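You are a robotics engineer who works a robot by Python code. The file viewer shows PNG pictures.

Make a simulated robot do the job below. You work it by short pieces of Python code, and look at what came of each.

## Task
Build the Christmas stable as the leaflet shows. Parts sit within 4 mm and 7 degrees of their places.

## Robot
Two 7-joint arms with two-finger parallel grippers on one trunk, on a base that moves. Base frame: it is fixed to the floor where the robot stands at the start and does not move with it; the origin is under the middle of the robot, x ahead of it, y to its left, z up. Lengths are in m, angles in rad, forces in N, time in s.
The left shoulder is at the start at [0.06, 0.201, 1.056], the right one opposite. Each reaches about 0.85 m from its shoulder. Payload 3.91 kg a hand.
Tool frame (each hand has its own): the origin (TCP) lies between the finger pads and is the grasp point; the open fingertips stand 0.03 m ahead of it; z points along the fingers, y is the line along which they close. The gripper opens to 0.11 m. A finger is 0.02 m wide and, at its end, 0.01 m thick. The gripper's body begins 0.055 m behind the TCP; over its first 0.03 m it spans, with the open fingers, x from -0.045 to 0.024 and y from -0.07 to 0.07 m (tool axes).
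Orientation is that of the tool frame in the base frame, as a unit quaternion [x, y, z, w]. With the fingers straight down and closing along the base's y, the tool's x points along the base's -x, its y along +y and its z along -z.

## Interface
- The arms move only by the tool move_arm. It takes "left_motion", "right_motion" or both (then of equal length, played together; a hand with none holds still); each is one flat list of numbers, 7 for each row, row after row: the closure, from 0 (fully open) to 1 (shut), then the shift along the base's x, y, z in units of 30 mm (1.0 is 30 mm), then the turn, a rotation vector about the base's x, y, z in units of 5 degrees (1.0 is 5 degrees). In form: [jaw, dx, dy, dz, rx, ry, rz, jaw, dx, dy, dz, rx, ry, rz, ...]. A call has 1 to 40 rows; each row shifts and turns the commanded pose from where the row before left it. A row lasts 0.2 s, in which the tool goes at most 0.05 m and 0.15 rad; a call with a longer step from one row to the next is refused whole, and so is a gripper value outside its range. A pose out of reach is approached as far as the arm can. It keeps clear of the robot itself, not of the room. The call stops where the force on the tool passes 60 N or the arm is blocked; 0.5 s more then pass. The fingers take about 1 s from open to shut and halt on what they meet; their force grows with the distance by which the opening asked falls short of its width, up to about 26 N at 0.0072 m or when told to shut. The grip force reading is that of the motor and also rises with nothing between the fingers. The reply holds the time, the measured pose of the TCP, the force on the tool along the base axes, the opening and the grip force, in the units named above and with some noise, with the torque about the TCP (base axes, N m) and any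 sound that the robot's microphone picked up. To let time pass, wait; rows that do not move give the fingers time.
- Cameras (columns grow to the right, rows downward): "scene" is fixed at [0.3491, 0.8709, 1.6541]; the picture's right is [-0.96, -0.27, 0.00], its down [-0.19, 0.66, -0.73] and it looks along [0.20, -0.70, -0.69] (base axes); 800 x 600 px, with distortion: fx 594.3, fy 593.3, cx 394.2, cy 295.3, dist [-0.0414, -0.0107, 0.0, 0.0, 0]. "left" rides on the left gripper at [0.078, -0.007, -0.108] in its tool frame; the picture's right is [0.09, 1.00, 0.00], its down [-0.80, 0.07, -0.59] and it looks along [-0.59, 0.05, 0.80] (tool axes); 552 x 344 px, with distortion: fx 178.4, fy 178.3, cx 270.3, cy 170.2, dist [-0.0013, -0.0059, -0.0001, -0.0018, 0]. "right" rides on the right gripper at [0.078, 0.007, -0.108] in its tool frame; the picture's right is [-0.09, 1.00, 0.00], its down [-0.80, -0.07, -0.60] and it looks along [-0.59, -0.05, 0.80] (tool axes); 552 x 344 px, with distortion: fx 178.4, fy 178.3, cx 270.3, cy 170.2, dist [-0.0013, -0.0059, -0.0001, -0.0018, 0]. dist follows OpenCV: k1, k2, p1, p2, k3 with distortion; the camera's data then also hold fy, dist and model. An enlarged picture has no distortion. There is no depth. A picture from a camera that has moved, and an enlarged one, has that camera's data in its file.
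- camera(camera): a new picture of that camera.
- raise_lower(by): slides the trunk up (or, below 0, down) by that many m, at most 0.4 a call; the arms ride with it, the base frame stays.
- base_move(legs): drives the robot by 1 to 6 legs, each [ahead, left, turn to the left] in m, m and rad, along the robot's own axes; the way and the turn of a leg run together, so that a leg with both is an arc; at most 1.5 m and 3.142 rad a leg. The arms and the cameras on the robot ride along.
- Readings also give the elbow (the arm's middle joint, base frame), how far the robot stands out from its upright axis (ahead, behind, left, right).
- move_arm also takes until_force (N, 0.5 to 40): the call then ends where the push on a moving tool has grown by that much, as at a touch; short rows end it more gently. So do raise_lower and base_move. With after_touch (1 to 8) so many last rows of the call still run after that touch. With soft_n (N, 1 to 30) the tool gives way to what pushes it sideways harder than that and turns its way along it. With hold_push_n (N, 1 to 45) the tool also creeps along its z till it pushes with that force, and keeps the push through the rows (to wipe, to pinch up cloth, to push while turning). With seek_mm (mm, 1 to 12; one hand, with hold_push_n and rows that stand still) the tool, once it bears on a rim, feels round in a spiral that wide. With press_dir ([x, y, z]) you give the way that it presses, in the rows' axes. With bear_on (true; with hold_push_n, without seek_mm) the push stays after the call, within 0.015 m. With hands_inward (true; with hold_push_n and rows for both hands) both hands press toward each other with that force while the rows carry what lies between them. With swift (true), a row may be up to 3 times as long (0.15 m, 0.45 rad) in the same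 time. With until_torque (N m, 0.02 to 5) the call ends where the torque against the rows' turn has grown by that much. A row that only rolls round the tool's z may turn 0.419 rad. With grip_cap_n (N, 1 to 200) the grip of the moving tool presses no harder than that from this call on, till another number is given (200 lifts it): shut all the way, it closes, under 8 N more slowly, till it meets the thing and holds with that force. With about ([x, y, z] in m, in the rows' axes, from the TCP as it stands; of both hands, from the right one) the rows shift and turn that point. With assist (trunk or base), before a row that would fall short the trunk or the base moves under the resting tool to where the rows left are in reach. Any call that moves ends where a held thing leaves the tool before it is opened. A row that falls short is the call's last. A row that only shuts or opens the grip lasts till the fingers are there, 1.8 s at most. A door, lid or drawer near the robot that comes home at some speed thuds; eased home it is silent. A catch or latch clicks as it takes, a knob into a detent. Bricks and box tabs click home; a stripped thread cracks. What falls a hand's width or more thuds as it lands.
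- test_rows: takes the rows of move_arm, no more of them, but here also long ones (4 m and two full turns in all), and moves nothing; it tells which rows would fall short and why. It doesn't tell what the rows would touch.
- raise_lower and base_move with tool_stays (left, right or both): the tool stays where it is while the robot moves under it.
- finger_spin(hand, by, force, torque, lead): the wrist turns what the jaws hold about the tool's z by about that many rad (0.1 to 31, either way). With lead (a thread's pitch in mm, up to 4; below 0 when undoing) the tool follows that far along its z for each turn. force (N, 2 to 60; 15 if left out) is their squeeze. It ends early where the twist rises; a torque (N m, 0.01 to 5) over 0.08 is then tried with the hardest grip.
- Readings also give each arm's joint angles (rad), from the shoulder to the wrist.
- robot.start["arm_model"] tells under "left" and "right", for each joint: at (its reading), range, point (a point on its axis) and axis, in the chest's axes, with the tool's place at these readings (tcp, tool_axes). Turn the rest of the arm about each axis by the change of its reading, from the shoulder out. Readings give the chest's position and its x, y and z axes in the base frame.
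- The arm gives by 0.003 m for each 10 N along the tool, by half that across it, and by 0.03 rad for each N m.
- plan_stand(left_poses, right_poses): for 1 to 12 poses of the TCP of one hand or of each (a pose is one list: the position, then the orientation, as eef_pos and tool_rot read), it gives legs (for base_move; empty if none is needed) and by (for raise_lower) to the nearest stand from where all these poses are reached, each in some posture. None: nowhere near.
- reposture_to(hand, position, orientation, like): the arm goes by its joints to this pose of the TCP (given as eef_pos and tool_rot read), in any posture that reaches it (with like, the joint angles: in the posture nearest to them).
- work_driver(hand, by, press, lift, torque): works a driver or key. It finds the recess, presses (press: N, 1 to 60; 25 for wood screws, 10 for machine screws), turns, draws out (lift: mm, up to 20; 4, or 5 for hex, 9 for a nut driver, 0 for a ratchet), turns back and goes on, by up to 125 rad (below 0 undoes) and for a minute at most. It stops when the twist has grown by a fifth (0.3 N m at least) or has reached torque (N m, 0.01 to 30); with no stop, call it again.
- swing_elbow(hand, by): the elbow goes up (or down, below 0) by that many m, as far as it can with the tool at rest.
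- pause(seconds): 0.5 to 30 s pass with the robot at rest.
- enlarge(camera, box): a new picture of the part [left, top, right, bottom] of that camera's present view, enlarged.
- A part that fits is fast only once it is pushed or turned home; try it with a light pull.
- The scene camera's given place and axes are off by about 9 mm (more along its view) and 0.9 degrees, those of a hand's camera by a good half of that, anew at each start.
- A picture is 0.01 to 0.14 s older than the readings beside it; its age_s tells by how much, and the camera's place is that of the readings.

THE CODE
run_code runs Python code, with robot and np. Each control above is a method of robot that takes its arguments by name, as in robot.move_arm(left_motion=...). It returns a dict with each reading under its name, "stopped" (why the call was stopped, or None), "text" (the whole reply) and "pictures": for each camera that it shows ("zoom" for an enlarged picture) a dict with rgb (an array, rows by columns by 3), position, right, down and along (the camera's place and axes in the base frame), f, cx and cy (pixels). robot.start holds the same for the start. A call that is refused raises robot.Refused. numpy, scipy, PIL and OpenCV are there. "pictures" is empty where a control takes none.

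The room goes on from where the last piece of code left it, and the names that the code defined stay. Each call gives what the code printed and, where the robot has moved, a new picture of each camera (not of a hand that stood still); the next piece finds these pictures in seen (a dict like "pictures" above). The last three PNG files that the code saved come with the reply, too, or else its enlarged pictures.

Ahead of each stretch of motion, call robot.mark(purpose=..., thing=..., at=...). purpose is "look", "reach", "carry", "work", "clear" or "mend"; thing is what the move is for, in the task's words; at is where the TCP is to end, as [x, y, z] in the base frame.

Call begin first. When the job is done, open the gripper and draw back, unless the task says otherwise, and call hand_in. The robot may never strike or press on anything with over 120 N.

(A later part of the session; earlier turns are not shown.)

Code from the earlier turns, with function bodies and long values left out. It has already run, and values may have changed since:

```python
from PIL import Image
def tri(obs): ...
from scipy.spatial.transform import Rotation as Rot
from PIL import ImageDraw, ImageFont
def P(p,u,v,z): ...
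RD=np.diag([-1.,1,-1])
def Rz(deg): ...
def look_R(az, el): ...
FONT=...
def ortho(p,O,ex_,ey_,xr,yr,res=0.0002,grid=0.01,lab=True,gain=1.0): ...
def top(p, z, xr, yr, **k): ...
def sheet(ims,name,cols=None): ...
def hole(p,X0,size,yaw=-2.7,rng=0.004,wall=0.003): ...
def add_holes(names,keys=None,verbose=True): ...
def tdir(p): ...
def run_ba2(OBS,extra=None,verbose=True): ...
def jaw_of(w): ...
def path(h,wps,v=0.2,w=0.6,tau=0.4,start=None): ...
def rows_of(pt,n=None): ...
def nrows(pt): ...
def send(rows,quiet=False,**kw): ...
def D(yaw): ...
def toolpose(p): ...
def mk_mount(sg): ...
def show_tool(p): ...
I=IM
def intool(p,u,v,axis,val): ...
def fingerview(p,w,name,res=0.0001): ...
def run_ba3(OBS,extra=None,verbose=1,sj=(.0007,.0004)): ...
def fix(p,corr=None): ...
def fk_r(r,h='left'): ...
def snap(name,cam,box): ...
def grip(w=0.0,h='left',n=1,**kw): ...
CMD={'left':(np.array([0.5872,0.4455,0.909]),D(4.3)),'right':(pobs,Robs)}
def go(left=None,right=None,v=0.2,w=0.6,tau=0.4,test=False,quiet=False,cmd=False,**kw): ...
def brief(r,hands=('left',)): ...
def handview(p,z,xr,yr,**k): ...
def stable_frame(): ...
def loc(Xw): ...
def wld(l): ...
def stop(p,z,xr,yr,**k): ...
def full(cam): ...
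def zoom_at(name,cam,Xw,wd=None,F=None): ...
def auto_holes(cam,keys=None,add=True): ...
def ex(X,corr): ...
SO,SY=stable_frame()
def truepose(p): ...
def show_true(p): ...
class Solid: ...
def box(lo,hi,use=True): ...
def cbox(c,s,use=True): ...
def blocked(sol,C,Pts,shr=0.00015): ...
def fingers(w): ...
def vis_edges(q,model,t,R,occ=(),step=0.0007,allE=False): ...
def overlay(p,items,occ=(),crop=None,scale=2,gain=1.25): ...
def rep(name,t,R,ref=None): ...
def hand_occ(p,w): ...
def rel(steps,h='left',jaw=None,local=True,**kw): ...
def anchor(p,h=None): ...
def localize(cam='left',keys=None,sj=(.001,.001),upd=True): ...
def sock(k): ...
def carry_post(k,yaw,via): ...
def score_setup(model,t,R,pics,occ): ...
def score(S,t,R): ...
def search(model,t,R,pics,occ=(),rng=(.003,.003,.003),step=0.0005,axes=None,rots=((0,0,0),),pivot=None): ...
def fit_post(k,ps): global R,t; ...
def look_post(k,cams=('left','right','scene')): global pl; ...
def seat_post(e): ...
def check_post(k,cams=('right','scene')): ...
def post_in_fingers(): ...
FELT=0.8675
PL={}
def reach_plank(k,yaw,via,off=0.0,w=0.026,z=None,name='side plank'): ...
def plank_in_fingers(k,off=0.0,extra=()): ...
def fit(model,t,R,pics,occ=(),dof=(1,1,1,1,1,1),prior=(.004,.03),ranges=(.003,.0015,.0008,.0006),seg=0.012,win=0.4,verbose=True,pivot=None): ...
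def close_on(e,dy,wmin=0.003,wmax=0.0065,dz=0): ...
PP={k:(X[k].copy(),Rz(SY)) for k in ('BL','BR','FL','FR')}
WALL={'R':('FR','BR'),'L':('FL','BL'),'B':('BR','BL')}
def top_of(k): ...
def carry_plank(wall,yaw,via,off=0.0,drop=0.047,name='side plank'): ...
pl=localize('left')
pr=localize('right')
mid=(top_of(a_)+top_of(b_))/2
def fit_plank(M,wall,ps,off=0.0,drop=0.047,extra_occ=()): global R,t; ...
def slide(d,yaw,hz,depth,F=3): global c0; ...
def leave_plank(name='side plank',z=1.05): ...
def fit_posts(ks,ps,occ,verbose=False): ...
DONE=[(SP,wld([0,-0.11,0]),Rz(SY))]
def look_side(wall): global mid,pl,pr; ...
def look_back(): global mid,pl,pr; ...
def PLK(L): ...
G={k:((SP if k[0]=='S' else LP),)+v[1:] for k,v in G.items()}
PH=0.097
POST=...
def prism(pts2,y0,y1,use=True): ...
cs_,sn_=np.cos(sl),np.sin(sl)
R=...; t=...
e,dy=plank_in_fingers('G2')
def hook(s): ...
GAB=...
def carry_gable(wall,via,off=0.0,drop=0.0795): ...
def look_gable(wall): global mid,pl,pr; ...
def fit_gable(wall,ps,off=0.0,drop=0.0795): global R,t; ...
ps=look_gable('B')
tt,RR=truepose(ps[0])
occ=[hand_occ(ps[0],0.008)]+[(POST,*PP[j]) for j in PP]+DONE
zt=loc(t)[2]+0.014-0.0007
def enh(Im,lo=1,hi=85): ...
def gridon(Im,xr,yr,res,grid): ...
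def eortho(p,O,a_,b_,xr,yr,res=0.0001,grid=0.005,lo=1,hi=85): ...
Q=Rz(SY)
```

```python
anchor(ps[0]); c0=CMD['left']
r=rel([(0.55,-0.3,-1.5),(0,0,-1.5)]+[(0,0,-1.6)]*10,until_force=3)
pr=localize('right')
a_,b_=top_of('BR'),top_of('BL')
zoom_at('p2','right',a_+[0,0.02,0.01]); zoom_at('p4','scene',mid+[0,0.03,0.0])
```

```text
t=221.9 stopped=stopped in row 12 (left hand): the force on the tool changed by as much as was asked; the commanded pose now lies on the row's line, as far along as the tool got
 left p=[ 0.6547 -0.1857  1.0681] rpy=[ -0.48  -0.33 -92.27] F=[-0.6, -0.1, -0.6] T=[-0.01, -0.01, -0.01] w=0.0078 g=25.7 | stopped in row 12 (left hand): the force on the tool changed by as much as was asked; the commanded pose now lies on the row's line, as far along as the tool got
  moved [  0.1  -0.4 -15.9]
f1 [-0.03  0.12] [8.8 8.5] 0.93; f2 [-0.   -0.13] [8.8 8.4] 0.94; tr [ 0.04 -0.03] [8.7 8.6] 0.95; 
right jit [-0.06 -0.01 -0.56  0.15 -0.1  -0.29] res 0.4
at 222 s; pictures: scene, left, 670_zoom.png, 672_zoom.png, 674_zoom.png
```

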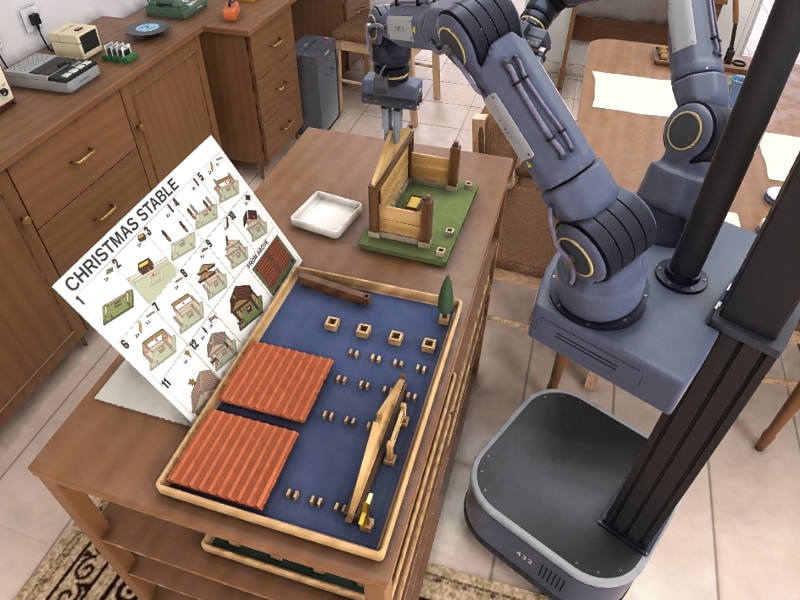

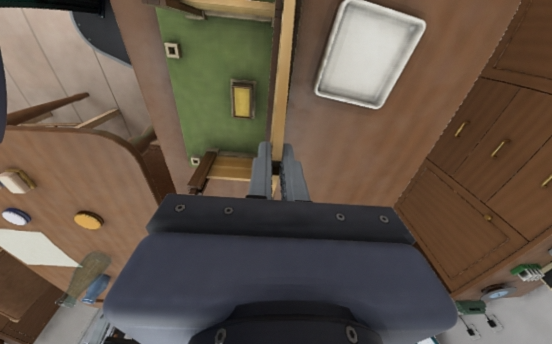

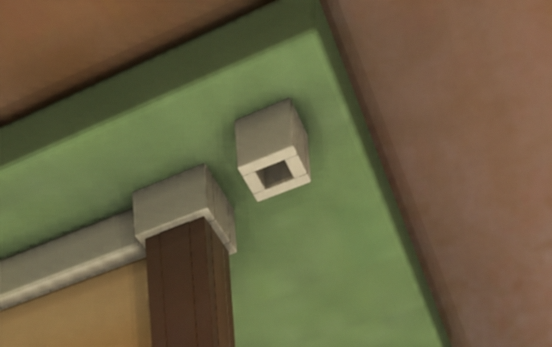

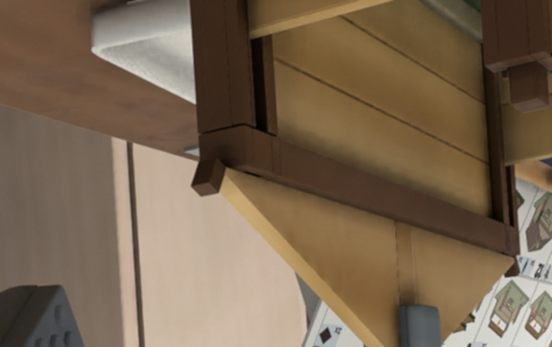

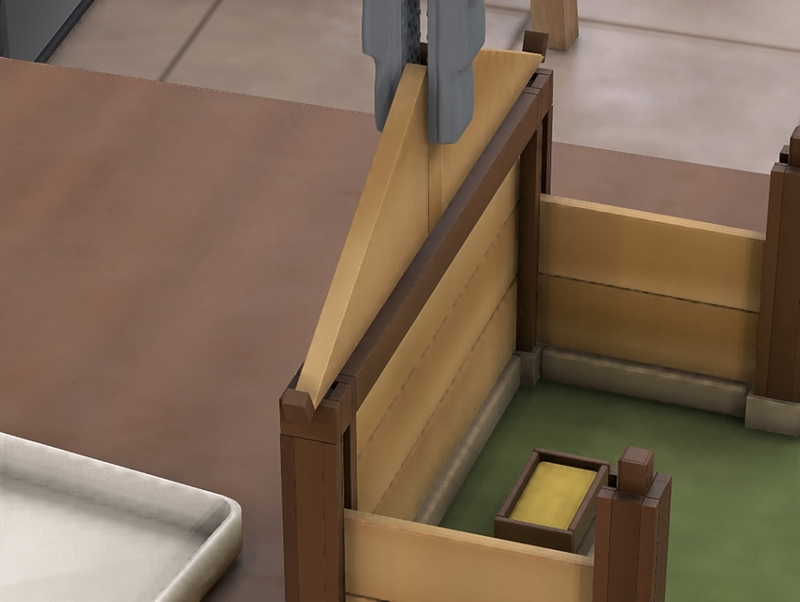

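```python
CMD['left']=(c0[0]+Rz(SY)@np.array([0.55,-0.3,-15.8])/1000,c0[1])
DONE.append((GAB,wld([0.055,0,PH]),Rz(SY+90)))
PL['G1']=(np.array([0.4995,0.4098,FELT]),Rz(89.4))
p0=CMD['left'][0]; robot.mark(purpose='clear',thing='gable',at=[p0[0],p0[1],1.115]); grip(0.026,quiet=True)
r=reach_plank('G1',-90.6,[([p0[0],p0[1],1.115],None,0.026,0.15),([0.60,0.0,1.10],D(-90.6)),([0.505,0.39,1.04],None)],w=0.026,z=0.9465,name='gable')
e,dy=plank_in_fingers('G1')
snap('u1','left',[350,0,552,170]); snap('u2','scene',[285,250,385,325])
sheet([Image.fromarray(I[n]['rgb']) for n in ('u1','u2')],'o2.png')
```

```text
t=227.6 stopped=None
 left p=[0.5002 0.4088 0.948 ] rpy=[ -0.16  -0.   -90.32] F=[0.6, -0.1, 0.4] T=[0.01, 0.04, 0.02] w=0.0258 g=0.1
fit n [61, 40] med mm [0.13, 0.08] sd [0.06 0.4  0.6  0.97]
offset [  0.8   1.5 -80.3] in tool [ 1.2  1.2 80.3] yaw -0.27
at 228 s; pictures: scene, left, o1.png, o2.png
```

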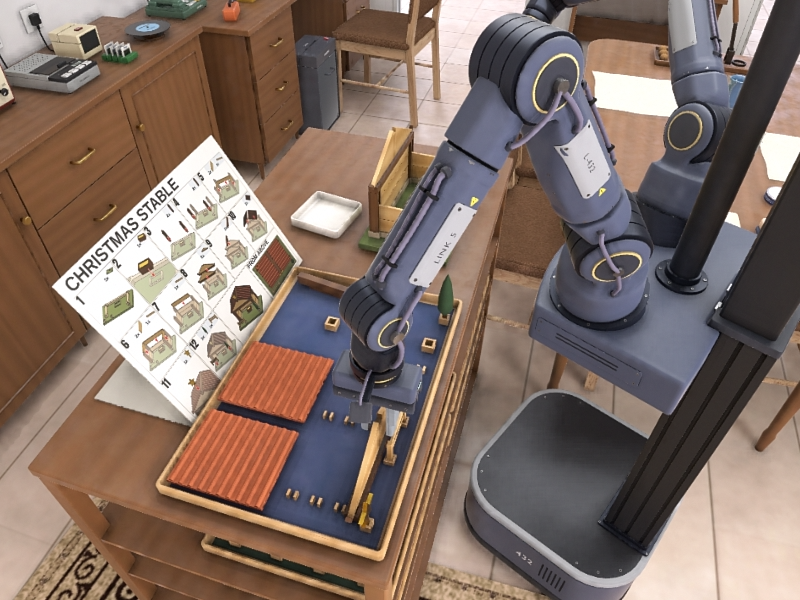

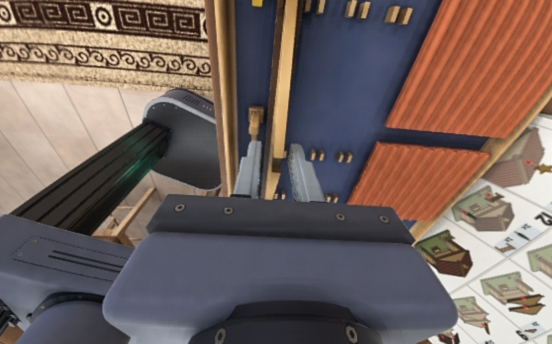

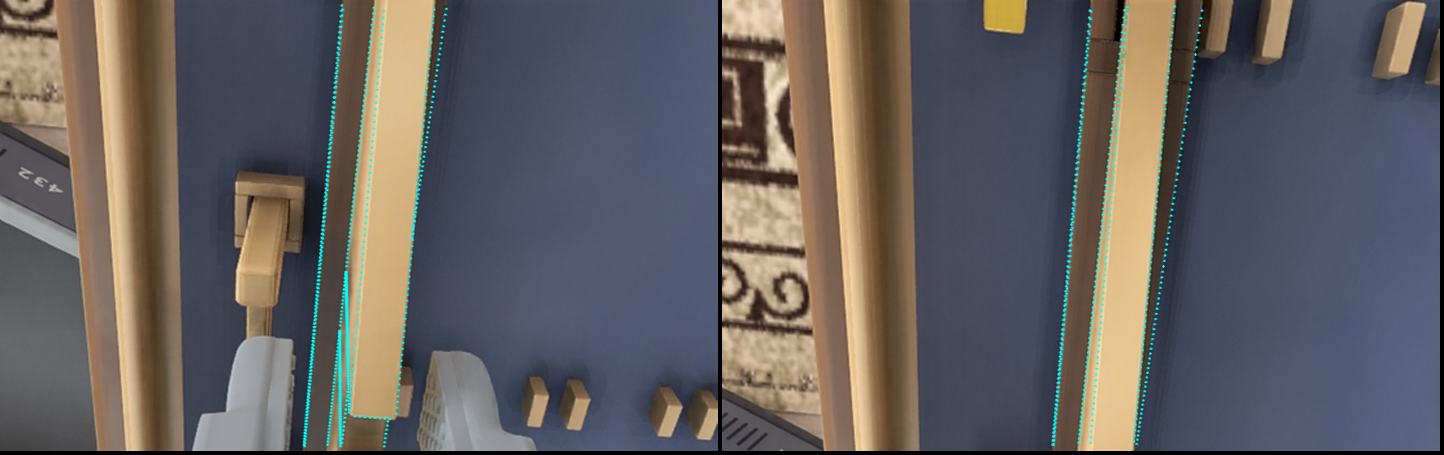

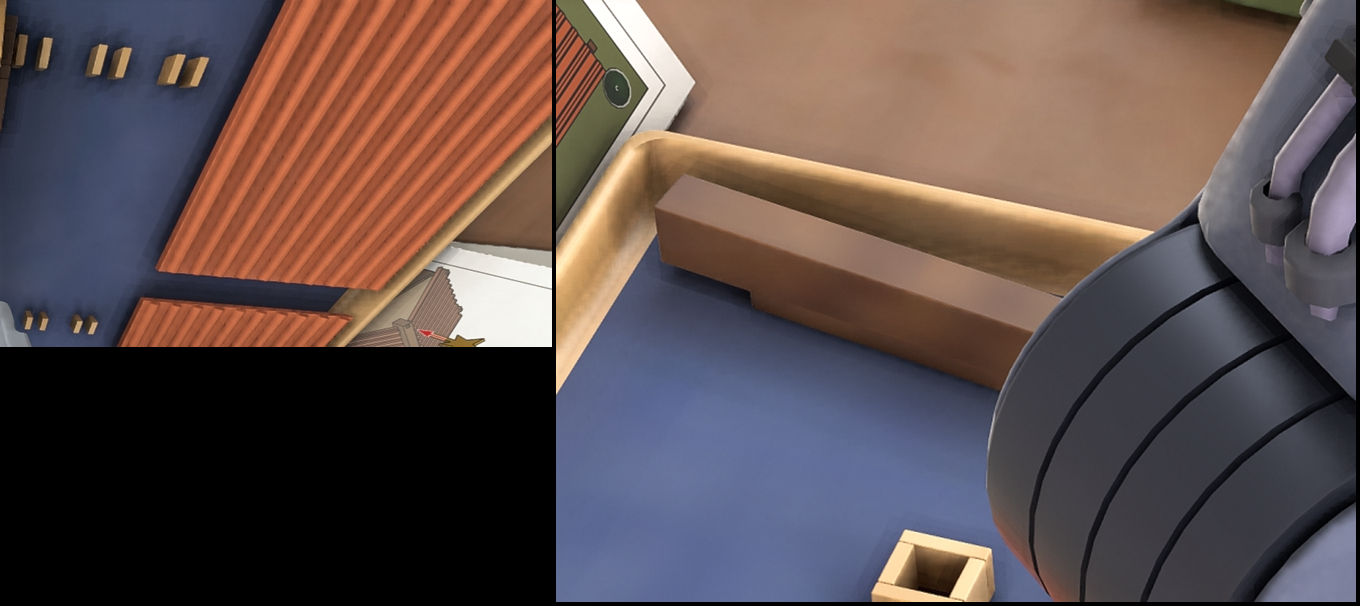

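```python
r=close_on(e,0,0.006,0.0085)
r=carry_gable('F',[([0.501,0.409,1.045],None),([0.525,0.22,1.11],None),([0.545,-0.13,1.11],D(SY-90))],drop=0.0805)
ps=look_gable('F'); d,yaw,hz=fit_gable('F',ps,drop=0.0805)
xf=loc(t)[0]-0.01; zt=loc(t)[2]+0.014-0.0003
sheet([eortho(ps[2],wld([xf,0,0]),Q[:,1],[0,0,1],(-0.09,-0.145),(0.135,0.085),hi=70),
eortho(ps[4],wld([xf,0,0]),Q[:,1],[0,0,1],(0.145,0.09),(0.135,0.085),hi=80),
eortho(ps[5],wld([xf,0,0]),Q[:,1],[0,0,1],(-0.09,-0.145),(0.135,0.085),hi=60),
stop(ps[0],zt,(-0.072,-0.038),(0.09,0.125),res=0.00007,grid=0.002,gain=1.6)],'o2.png',3); print(xf,zt)
```

```text
moved [ 0.1  1.6 -1. ]
t=229.6 stopped=None
 left p=[0.5004 0.4106 0.9467] rpy=[  0.    -0.32 -90.49] F=[0.5, -0.4, 0.1] T=[-0.01, 0.01, -0.01] w=0.0078 g=25.9 | meanF [[0.01, -0.19, -0.01]]
t=235.0 stopped=None
 left p=[ 0.544 -0.181  1.082] rpy=[  0.16   0.   -92.27] F=[-0.6, 0.1, -1.1] T=[0.01, -0.01, -0.01] w=0.0078 g=26.2
f2 [-1.29 -0.05] [8.9 8.9] 0.96; tr [-1.52 -0.54] [8.4 8.7] 0.84; 
left jit [ 0.17 -0.32  0.69  1.15 -0.03 -0.71] res 0.5
f1 [-0.02  0.25] [8.7 8.5] 0.93; f2 [-0.02 -0.06] [8.9 8.4] 0.94; tr [0.07 0.15] [8.7 8.6] 0.95; 
right jit [ 0.01  0.   -0.62  0.11 -0.23 -0.32] res 0.5
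true tool [ 0.544  -0.1802  1.0827] local [-55.9    0.42 192.47] [  0.25  -0.03 -89.88]
FR foot [ -54.9  -109.69    0.26] top [ -54.83 -109.64   97.26] rpy [-0.03  0.04 -0.32]
FL foot [-54.71 110.07   0.04] top [-54.71 110.06  97.04] rpy [0.01 0.   0.08]
fit n [30, 40, 89, 109, 112, 110] med mm [0.1, 0.09, 0.15, 0.17, 0.17, 0.14] sd [0.04 0.12 0.06 0.6  1.3  0.44]
in hand [-0.9 -0.1 81.4] | mortise FR [-0.82 -0.86 13.8 ] FL [-1.01 -0.55 14.1 ] lean [-0.04 -0.02] => move [0.91 0.71] yaw -0.05
-0.06568414928036195 0.12480159463102591
at 235 s; pictures: scene, left, o1.png, o2.png
```

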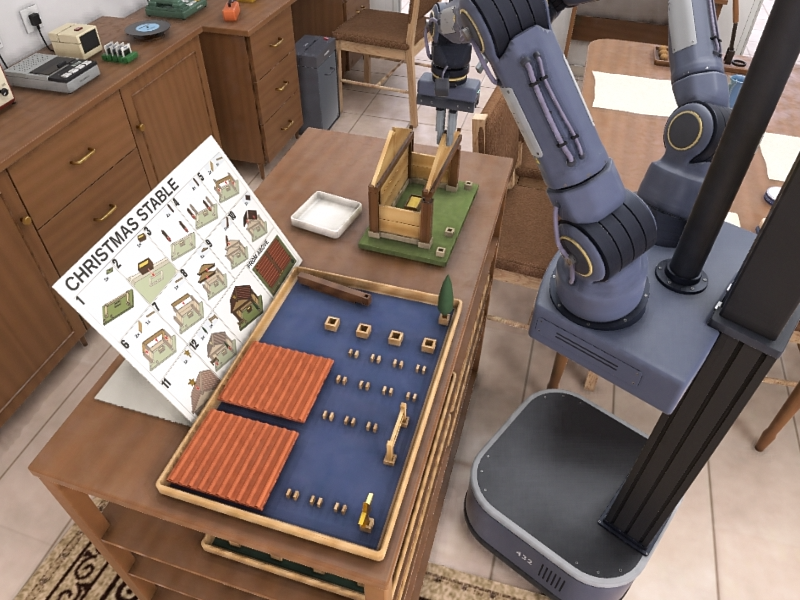

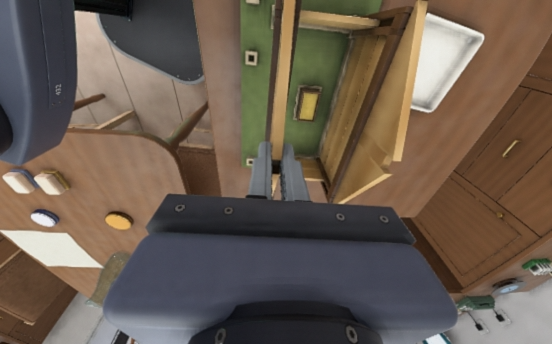

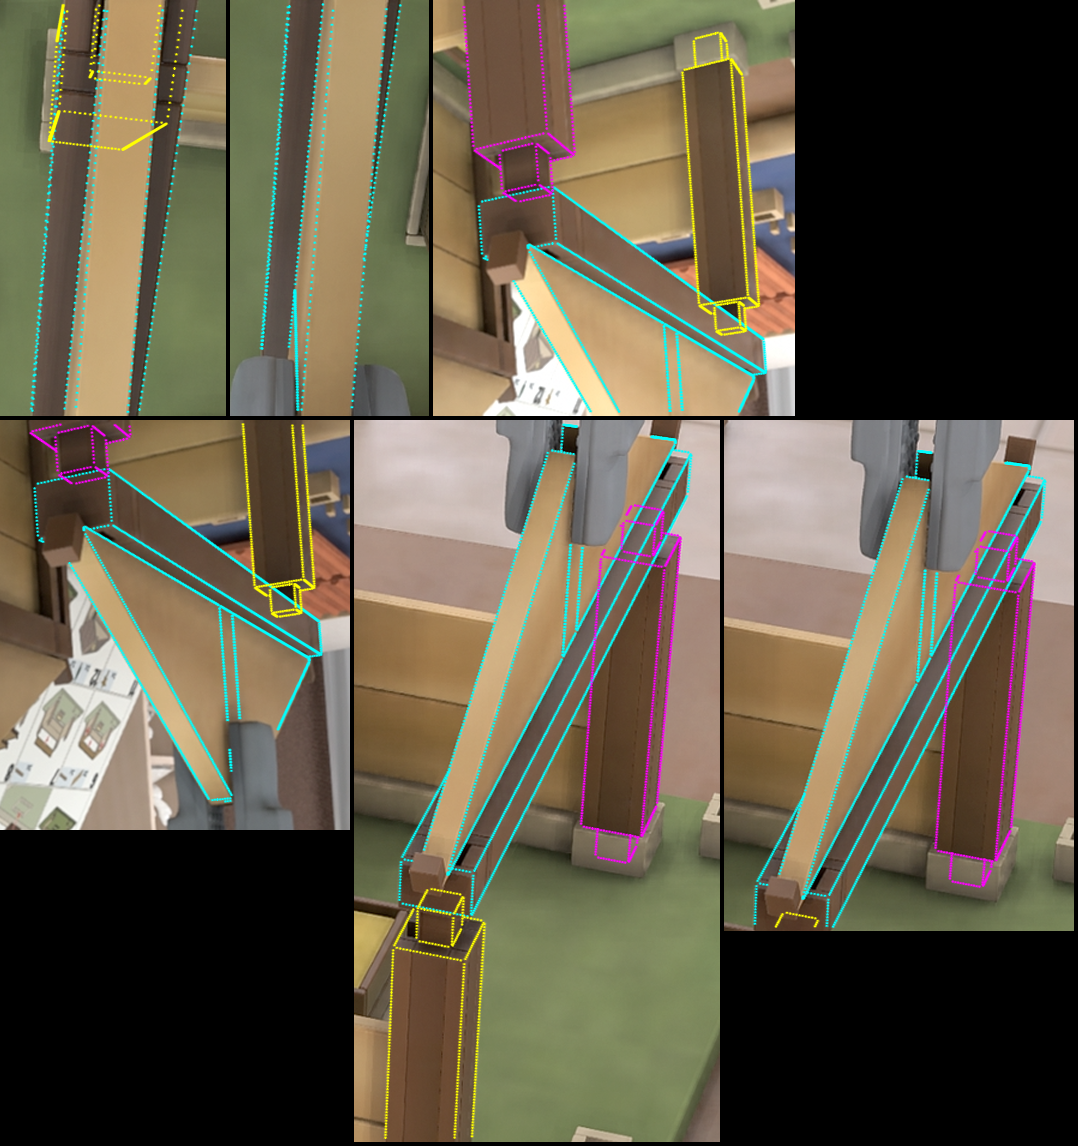

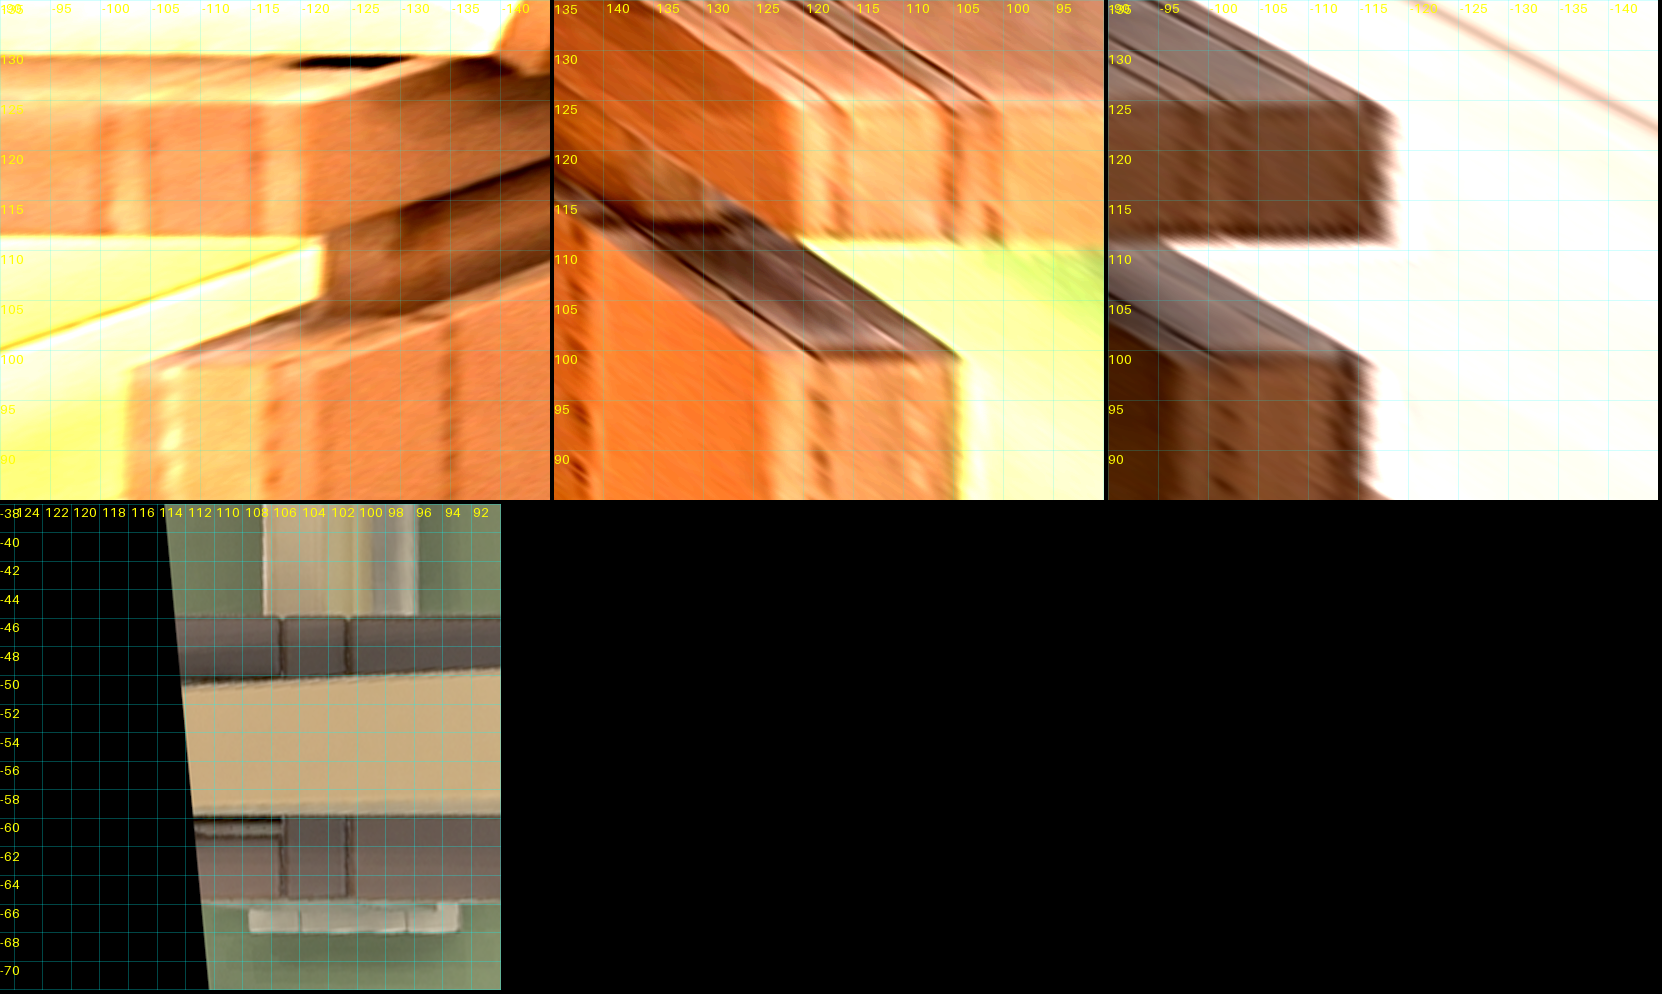

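```python
anchor(ps[0]); c0=CMD['left']
r=rel([(0.75,-0.5,-0.9,0,0,-0.08),(0,0,-0.9)]+[(0,0,-1.6)]*10,until_force=3)
pr=localize('right')
a_,b_=top_of('FR'),top_of('FL')
zoom_at('p2','right',a_+[0,0.02,0.01]); zoom_at('p4','scene',mid+[0,0.03,0.0]); snap('u2','scene',[285,250,385,325])
```

```text
t=237.8 stopped=stopped in row 12 (left hand): the force on the tool changed by as much as was asked; the commanded pose now lies on the row's line, as far along as the tool got
 left p=[ 0.544  -0.1816  1.0704] rpy=[  0.16   0.   -92.27] F=[0.2, 0.4, -0.3] T=[-0.03, 0.01, 0.04] w=0.0078 g=26.7 | stopped in row 12 (left hand): the force on the tool changed by as much as was asked; the commanded pose now lies on the row's line, as far along as the tool got
  moved [  0.   -0.6 -11.6]
f1 [-0.05  0.16] [8.6 8.5] 0.92; f2 [ 0.   -0.15] [8.8 8.4] 0.94; tr [ 0.05 -0.05] [8.7 8.6] 0.95; 
right jit [-0.04  0.01 -0.65  0.09 -0.12 -0.33] res 0.5
at 238 s; pictures: scene, left, 724_zoom.png, 726_zoom.png, 727_zoom.png
```

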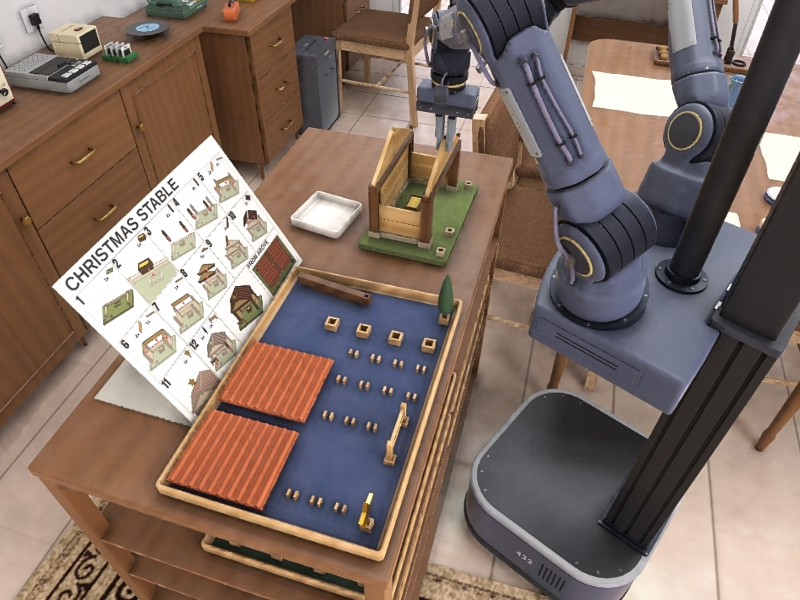

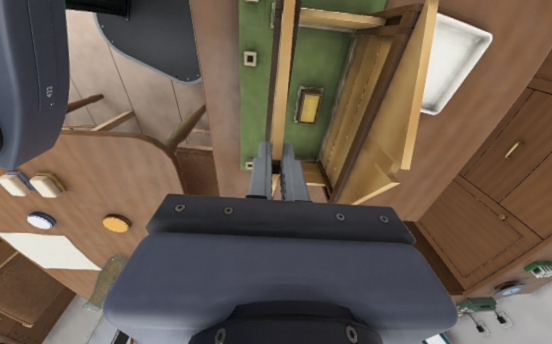

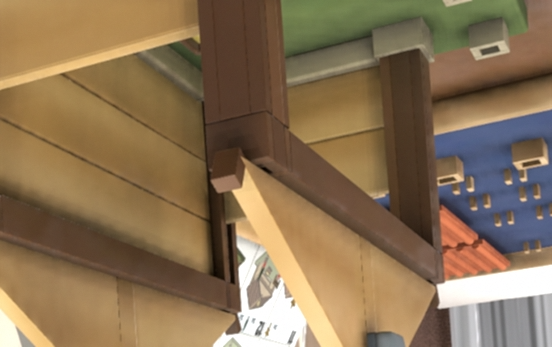

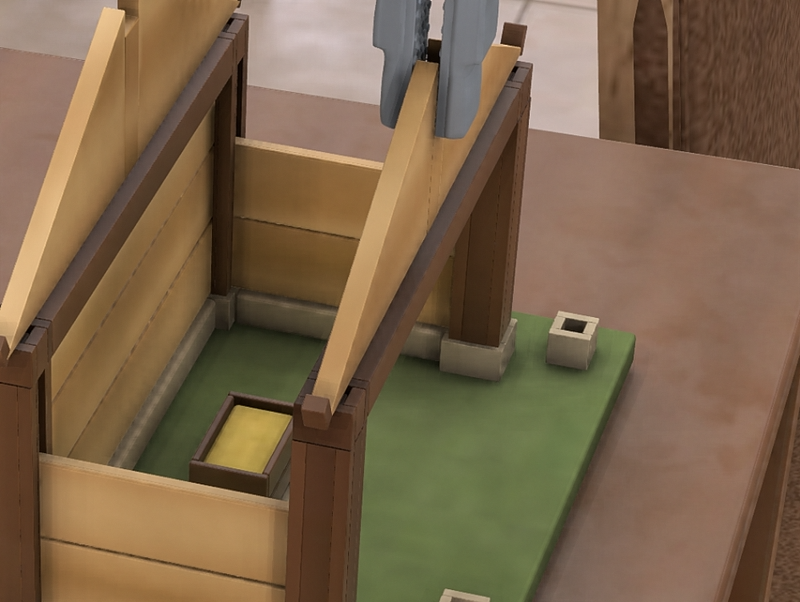

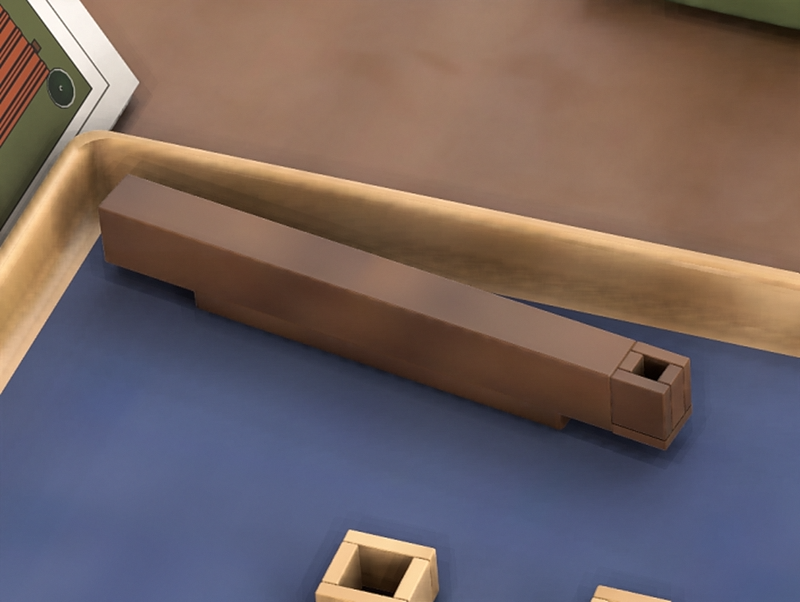

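```python
u2=I['u2']
print(tri([(fix(u2),651,369),(fix(I['e3']),133,200),(fix(I['a3']),138,110)]))
zr_=0.890
A_=P(u2,100,209,zr_); B_=P(u2,667,392,zr_); print(A_,B_,P(u2,131,173,zr_),P(u2,690,358,zr_))
u=(A_-B_)/np.linalg.norm(A_-B_); print(np.degrees(np.arctan2(u[1],u[0])),np.linalg.norm(A_-B_))
sheet([ortho(u2,[B_[0],B_[1],0],u,[0,0,1],(0.16,-0.01),(0.91,0.86),res=0.00012,grid=0.005,gain=1.4),
top(I['m6'],zr_,(0.595,0.76),(0.09,0.14),res=0.00012,grid=0.005,gain=1.4).rotate(90,expand=True)],'o1.png',1)
top(I['e2'],zr_,(0.595,0.63),(0.11,0.14),res=0.00006,grid=0.002,gain=1.4).save('o2.png')
```

```text
(array([0.6128, 0.124 , 0.8898]), array([0.2, 0.5, 0.2]))
[0.7572 0.1093 0.89  ] [0.607  0.1306 0.89  ] [0.7552 0.0951 0.89  ] [0.6054 0.1183 0.89  ]
-8.073536517840642 0.15178857372206528
at 238 s; pictures: o1.png, o2.png
```

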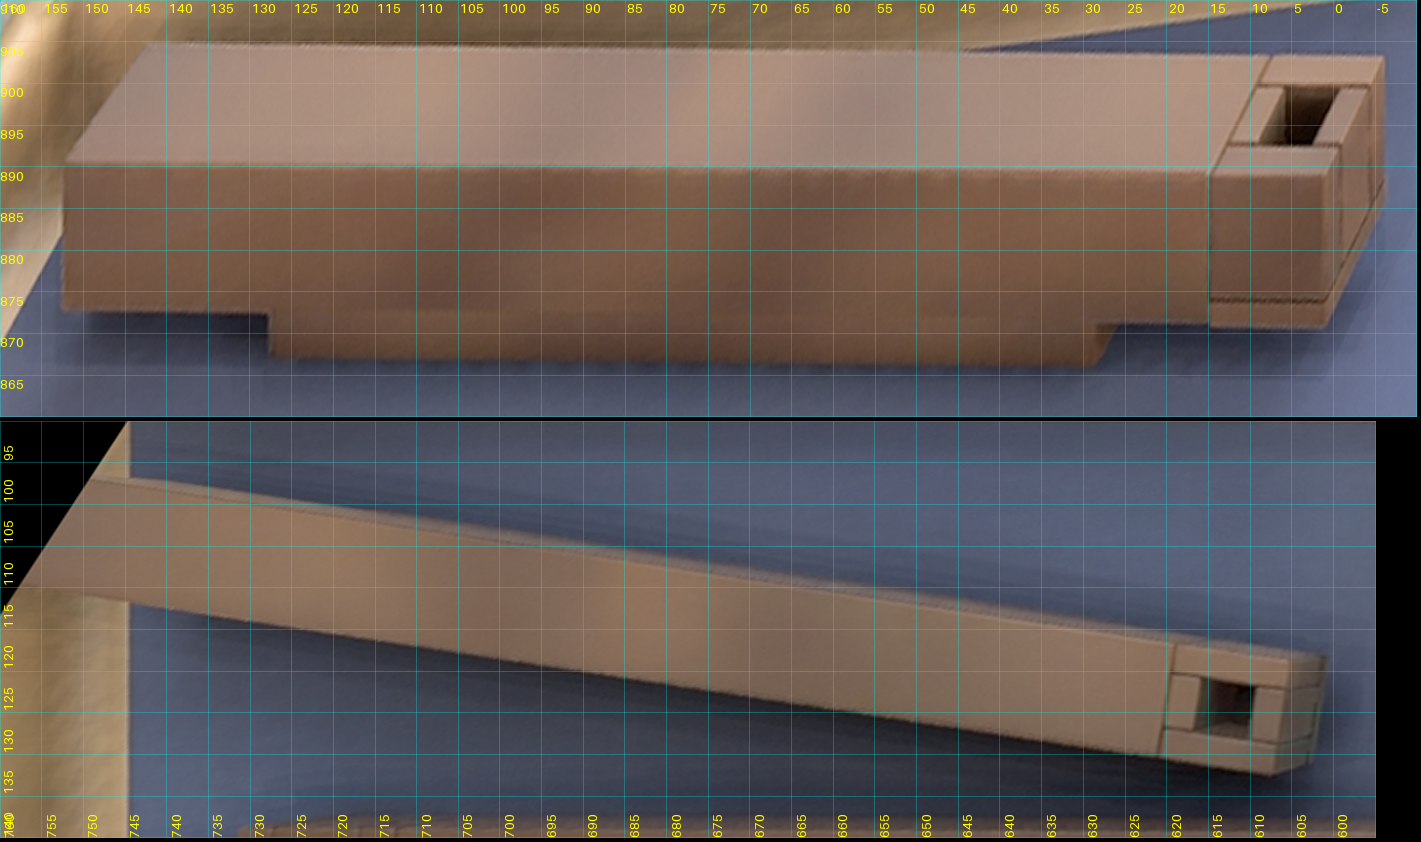

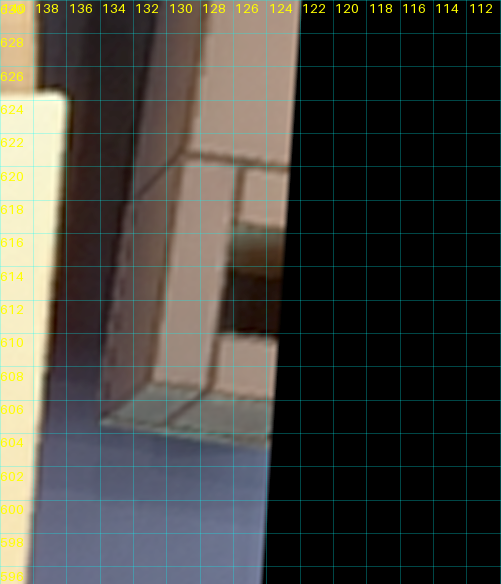

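```python
RID=[box([-.0773,-.0069,.005],[.0742,.0069,.023]),box([-.05,-.0069,0],[.05,.0069,.005])]
t,R=fit(RID,np.array([0.6829,0.1143,0.867]),Rz(-8.2),[u2,I['m6'],I['m2']],dof=(1,1,1,0,0,1),prior=(.001,.01),ranges=(.0015,.001)); print(t,Rot.from_matrix(R).as_euler('xyz',degrees=True))
PL['RI']=(t,R); G['RI']=(RID,); overlay(u2,[(RID,t,R)],crop=30,scale=1.5).save('o2.png')
CMD['left']=(c0[0]+Rz(SY)@np.array([0.75,-0.5,-13.8])/1000,c0[1])
DONE.append((GAB,wld([-0.055,0,PH]),Rz(SY+90)))
p0=CMD['left'][0]; robot.mark(purpose='clear',thing='gable',at=[p0[0],p0[1],1.12]); grip(0.026,quiet=True)
yawg=Rot.from_matrix(R).as_euler('xyz',degrees=True)[2]
r=reach_plank('RI',yawg,[([p0[0],p0[1],1.12],None,0.026,0.15),([0.61,-0.03,1.115],D(-45)),([0.68,0.11,1.03],D(yawg))],w=0.027,z=0.905,name='ridge beam')
e,dy=plank_in_fingers('RI')
snap('u3','left',[385,30,552,190])
```

```text
fit n [61, 61, 20] med mm [0.14, 0.09, 0.04] sd [0.1  0.05 0.1  0.9 ]
[0.6828 0.114  0.8678] [ 0.      0.     -8.6118]
t=243.3 stopped=None
 left p=[0.6838 0.1136 0.9073] rpy=[ 0.24 -0.1  -8.72] F=[0.9, -0.3, 0.0] T=[0.01, 0.01, 0.02] w=0.027 g=0.1
fit n [32, 13] med mm [0.11, 0.07] sd [0.12 0.09 0.67 1.84]
offset [  0.3  -1.3 -38.8] in tool [-0.4 -1.5 38.8] yaw 0.16
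at 243 s; pictures: scene, left, o2.png, o1.png
```

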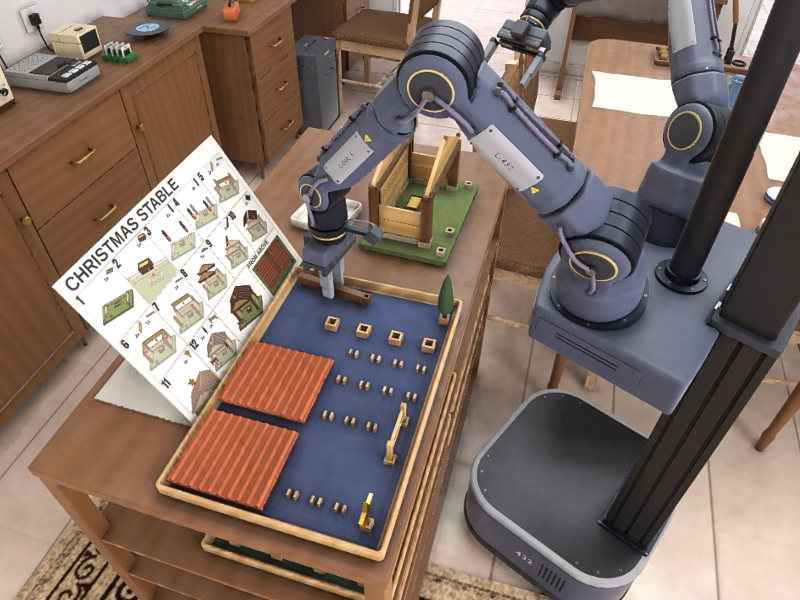

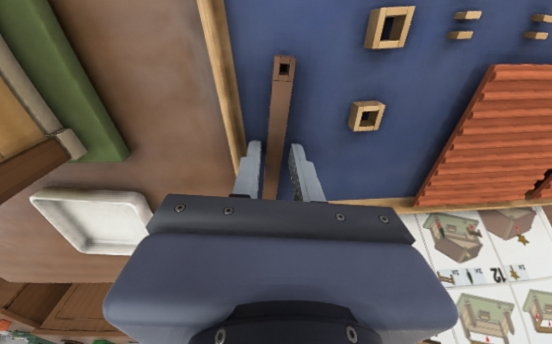

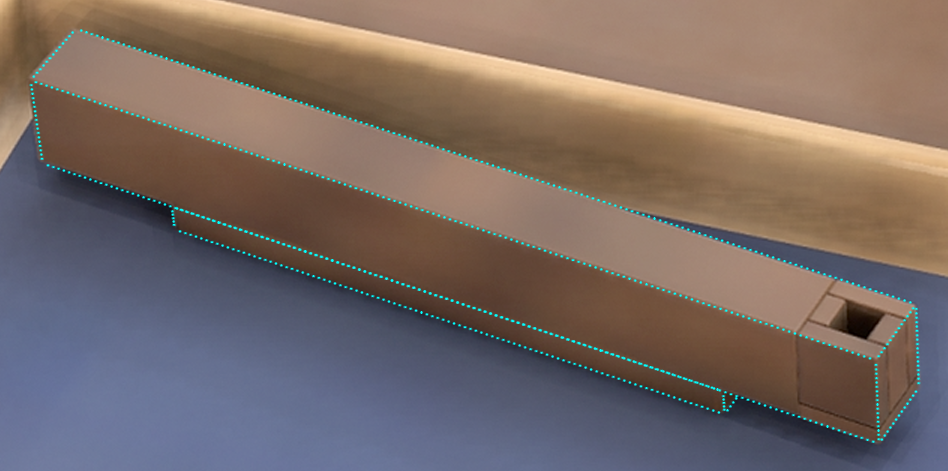

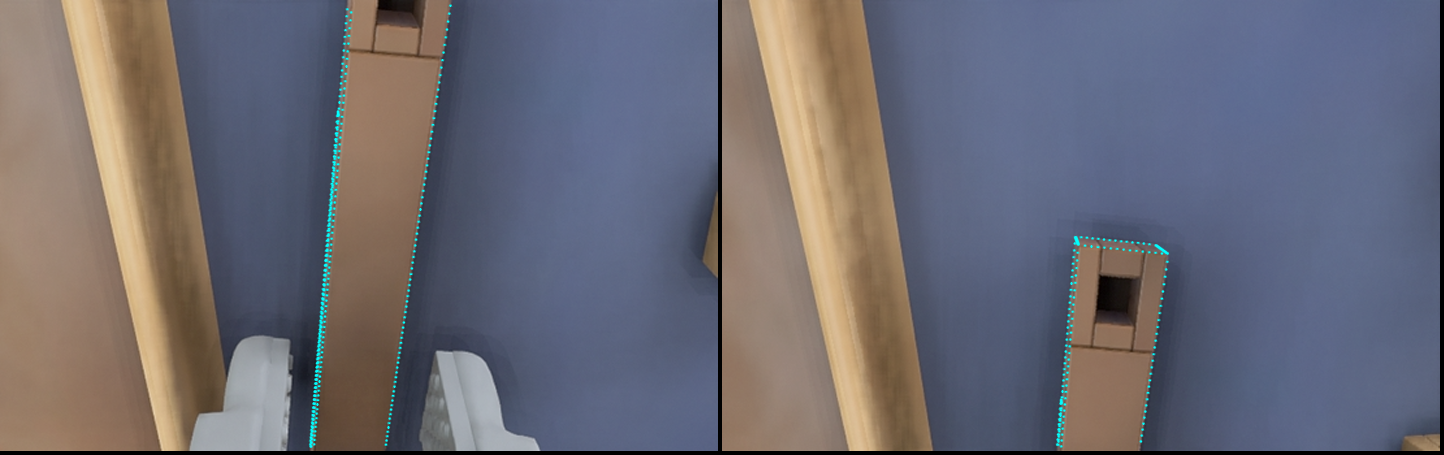

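```python
r=close_on(e,0,0.012,0.015)
p0=CMD['left'][0]; tgt=wld([0,0,0.178+0.039]); Rt=D(SY)
robot.mark(purpose='carry',thing='ridge beam',at=list(tgt))
r=go([(p0+[0,0,0.03],None,None,0.1),([0.67,0.09,1.06],None),([0.62,-0.04,1.135],Rt),(tgt+[0,0.005,0.022],Rt),(tgt,Rt,None,0.07)],cmd=True)
pl=localize('left'); pr=localize('right'); show_true(pl)
GP={'F':(wld([-0.055,0,PH]),Rz(SY+90)),'B':(wld([0.055,0,PH]),Rz(SY+90))}
ps=[zoom_at('p1','left',wld([-0.05,0,0.18]),wd=130),zoom_at('p2','right',wld([-0.04,0,0.17])),zoom_at('p3','right',wld([0.04,0,0.17])),zoom_at('p4','scene',wld([0,0,0.165]))]
def fit_ridge(ps,drop=0.039):
    global t,R
    tt,RR=truepose(ps[0]); occ=[hand_occ(ps[0],0.0138)]; R0=RR@RD.T; t0=tt+RR@np.array([-0.0003,0,drop]); po=[(POST,*PP[j]) for j in PP]
    for k in GP:
        o=occ+[(RID,t0,R0)]+[(GAB,*GP[j]) for j in GP if j!=k]+po
        GP[k]=fit(GAB,*GP[k],ps,o,prior=(.0005,.0005,.0003,.001,.004,.002),ranges=(.0012,.0007,.0005)); print(k,'notch',(loc(GP[k][0]+GP[k][1]@np.array([0,0,.0675]))*1000).round(2))
    go_=[(GAB,*GP[j]) for j in GP]
    t,R=search(RID,t0,R0,ps,occ+go_,rng=(.002,.001,.002),axes=R0)
    t,R=fit(RID,t,R,ps,occ+go_,prior=(.001,.001,.001,.003,.006,.004),ranges=(.001,.0006,.0005))
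    es=[Rz(SY).T@(t+R@np.array([s*.055,0,.005])-GP[k][0]-GP[k][1]@np.array([0,0,.0675]))*1000 for s,k in ((-1,'F'),(1,'B'))]
    print('in hand',(RR.T@(t-tt)*1000).round(1),'F',es[0].round(2),'B',es[1].round(2))
    sheet([overlay(p,[(RID,t,R)]+go_,occ,scale=1.2) for p in ps],'o1.png',2); return es
es=fit_ridge(ps)
```

```text
moved [-1.4 -1.6 -1.2]
t=244.6 stopped=None
 left p=[0.6821 0.112  0.9059] rpy=[ 0.47 -0.19 -8.83] F=[0.4, 0.1, 1.2] T=[0.0, 0.0, -0.01] w=0.0129 g=26.3 | meanF [[-0.37, 0.16, 0.33]]
t=248.3 stopped=None
 left p=[ 0.5992 -0.182   1.107 ] rpy=[-0.11 -0.   -2.41] F=[0.1, -0.4, 0.1] T=[0.02, 0.0, 0.01] w=0.0129 g=26.4
f1 [0.15 1.31] [8.9 9. ] 0.93; f2 [-0.01  0.95] [8.8 8.9] 0.95; tr [-0.09  0.5 ] [8.7 8.8] 0.94; 
left jit [-0.45  0.    0.62 -0.01 -0.65 -0.96] res 0.8
f1 [-0.09 -0.18] [8.7 8.5] 0.93; f2 [-0.1  -0.43] [8.8 8.4] 0.94; tr [-0.07 -0.21] [8.7 8.6] 0.95; 
right jit [-0.05 -0.02 -0.52  0.17 -0.06 -0.23] res 0.3
true tool [ 0.5997 -0.1827  1.1049] local [ -0.09   0.2  214.73] [-0.15 -0.   -0.24]
fit n [61, 84, 62, 95] med mm [0.12, 0.28, 0.37, 0.16] sd [0.06 0.09 0.08 0.8  1.28 0.65]
F notch [-54.62   0.1  165.45]
fit n [0, 85, 97, 105] med mm [0.25, 0.27, 0.22] sd [0.09 0.13 0.07 0.76 1.85 0.84]
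B notch [ 55.06  -0.91 165.16]
fit n [24, 55, 55, 49] med mm [0.12, 0.21, 0.29, 0.22] sd [0.09 0.1  0.05 2.62 1.11 1.94]
in hand [-0.9 -0.1 39.5] F [ 0.49  0.11 14.89] B [ 0.81  0.69 15.03]
at 248 s; pictures: scene, left, o1.png
```

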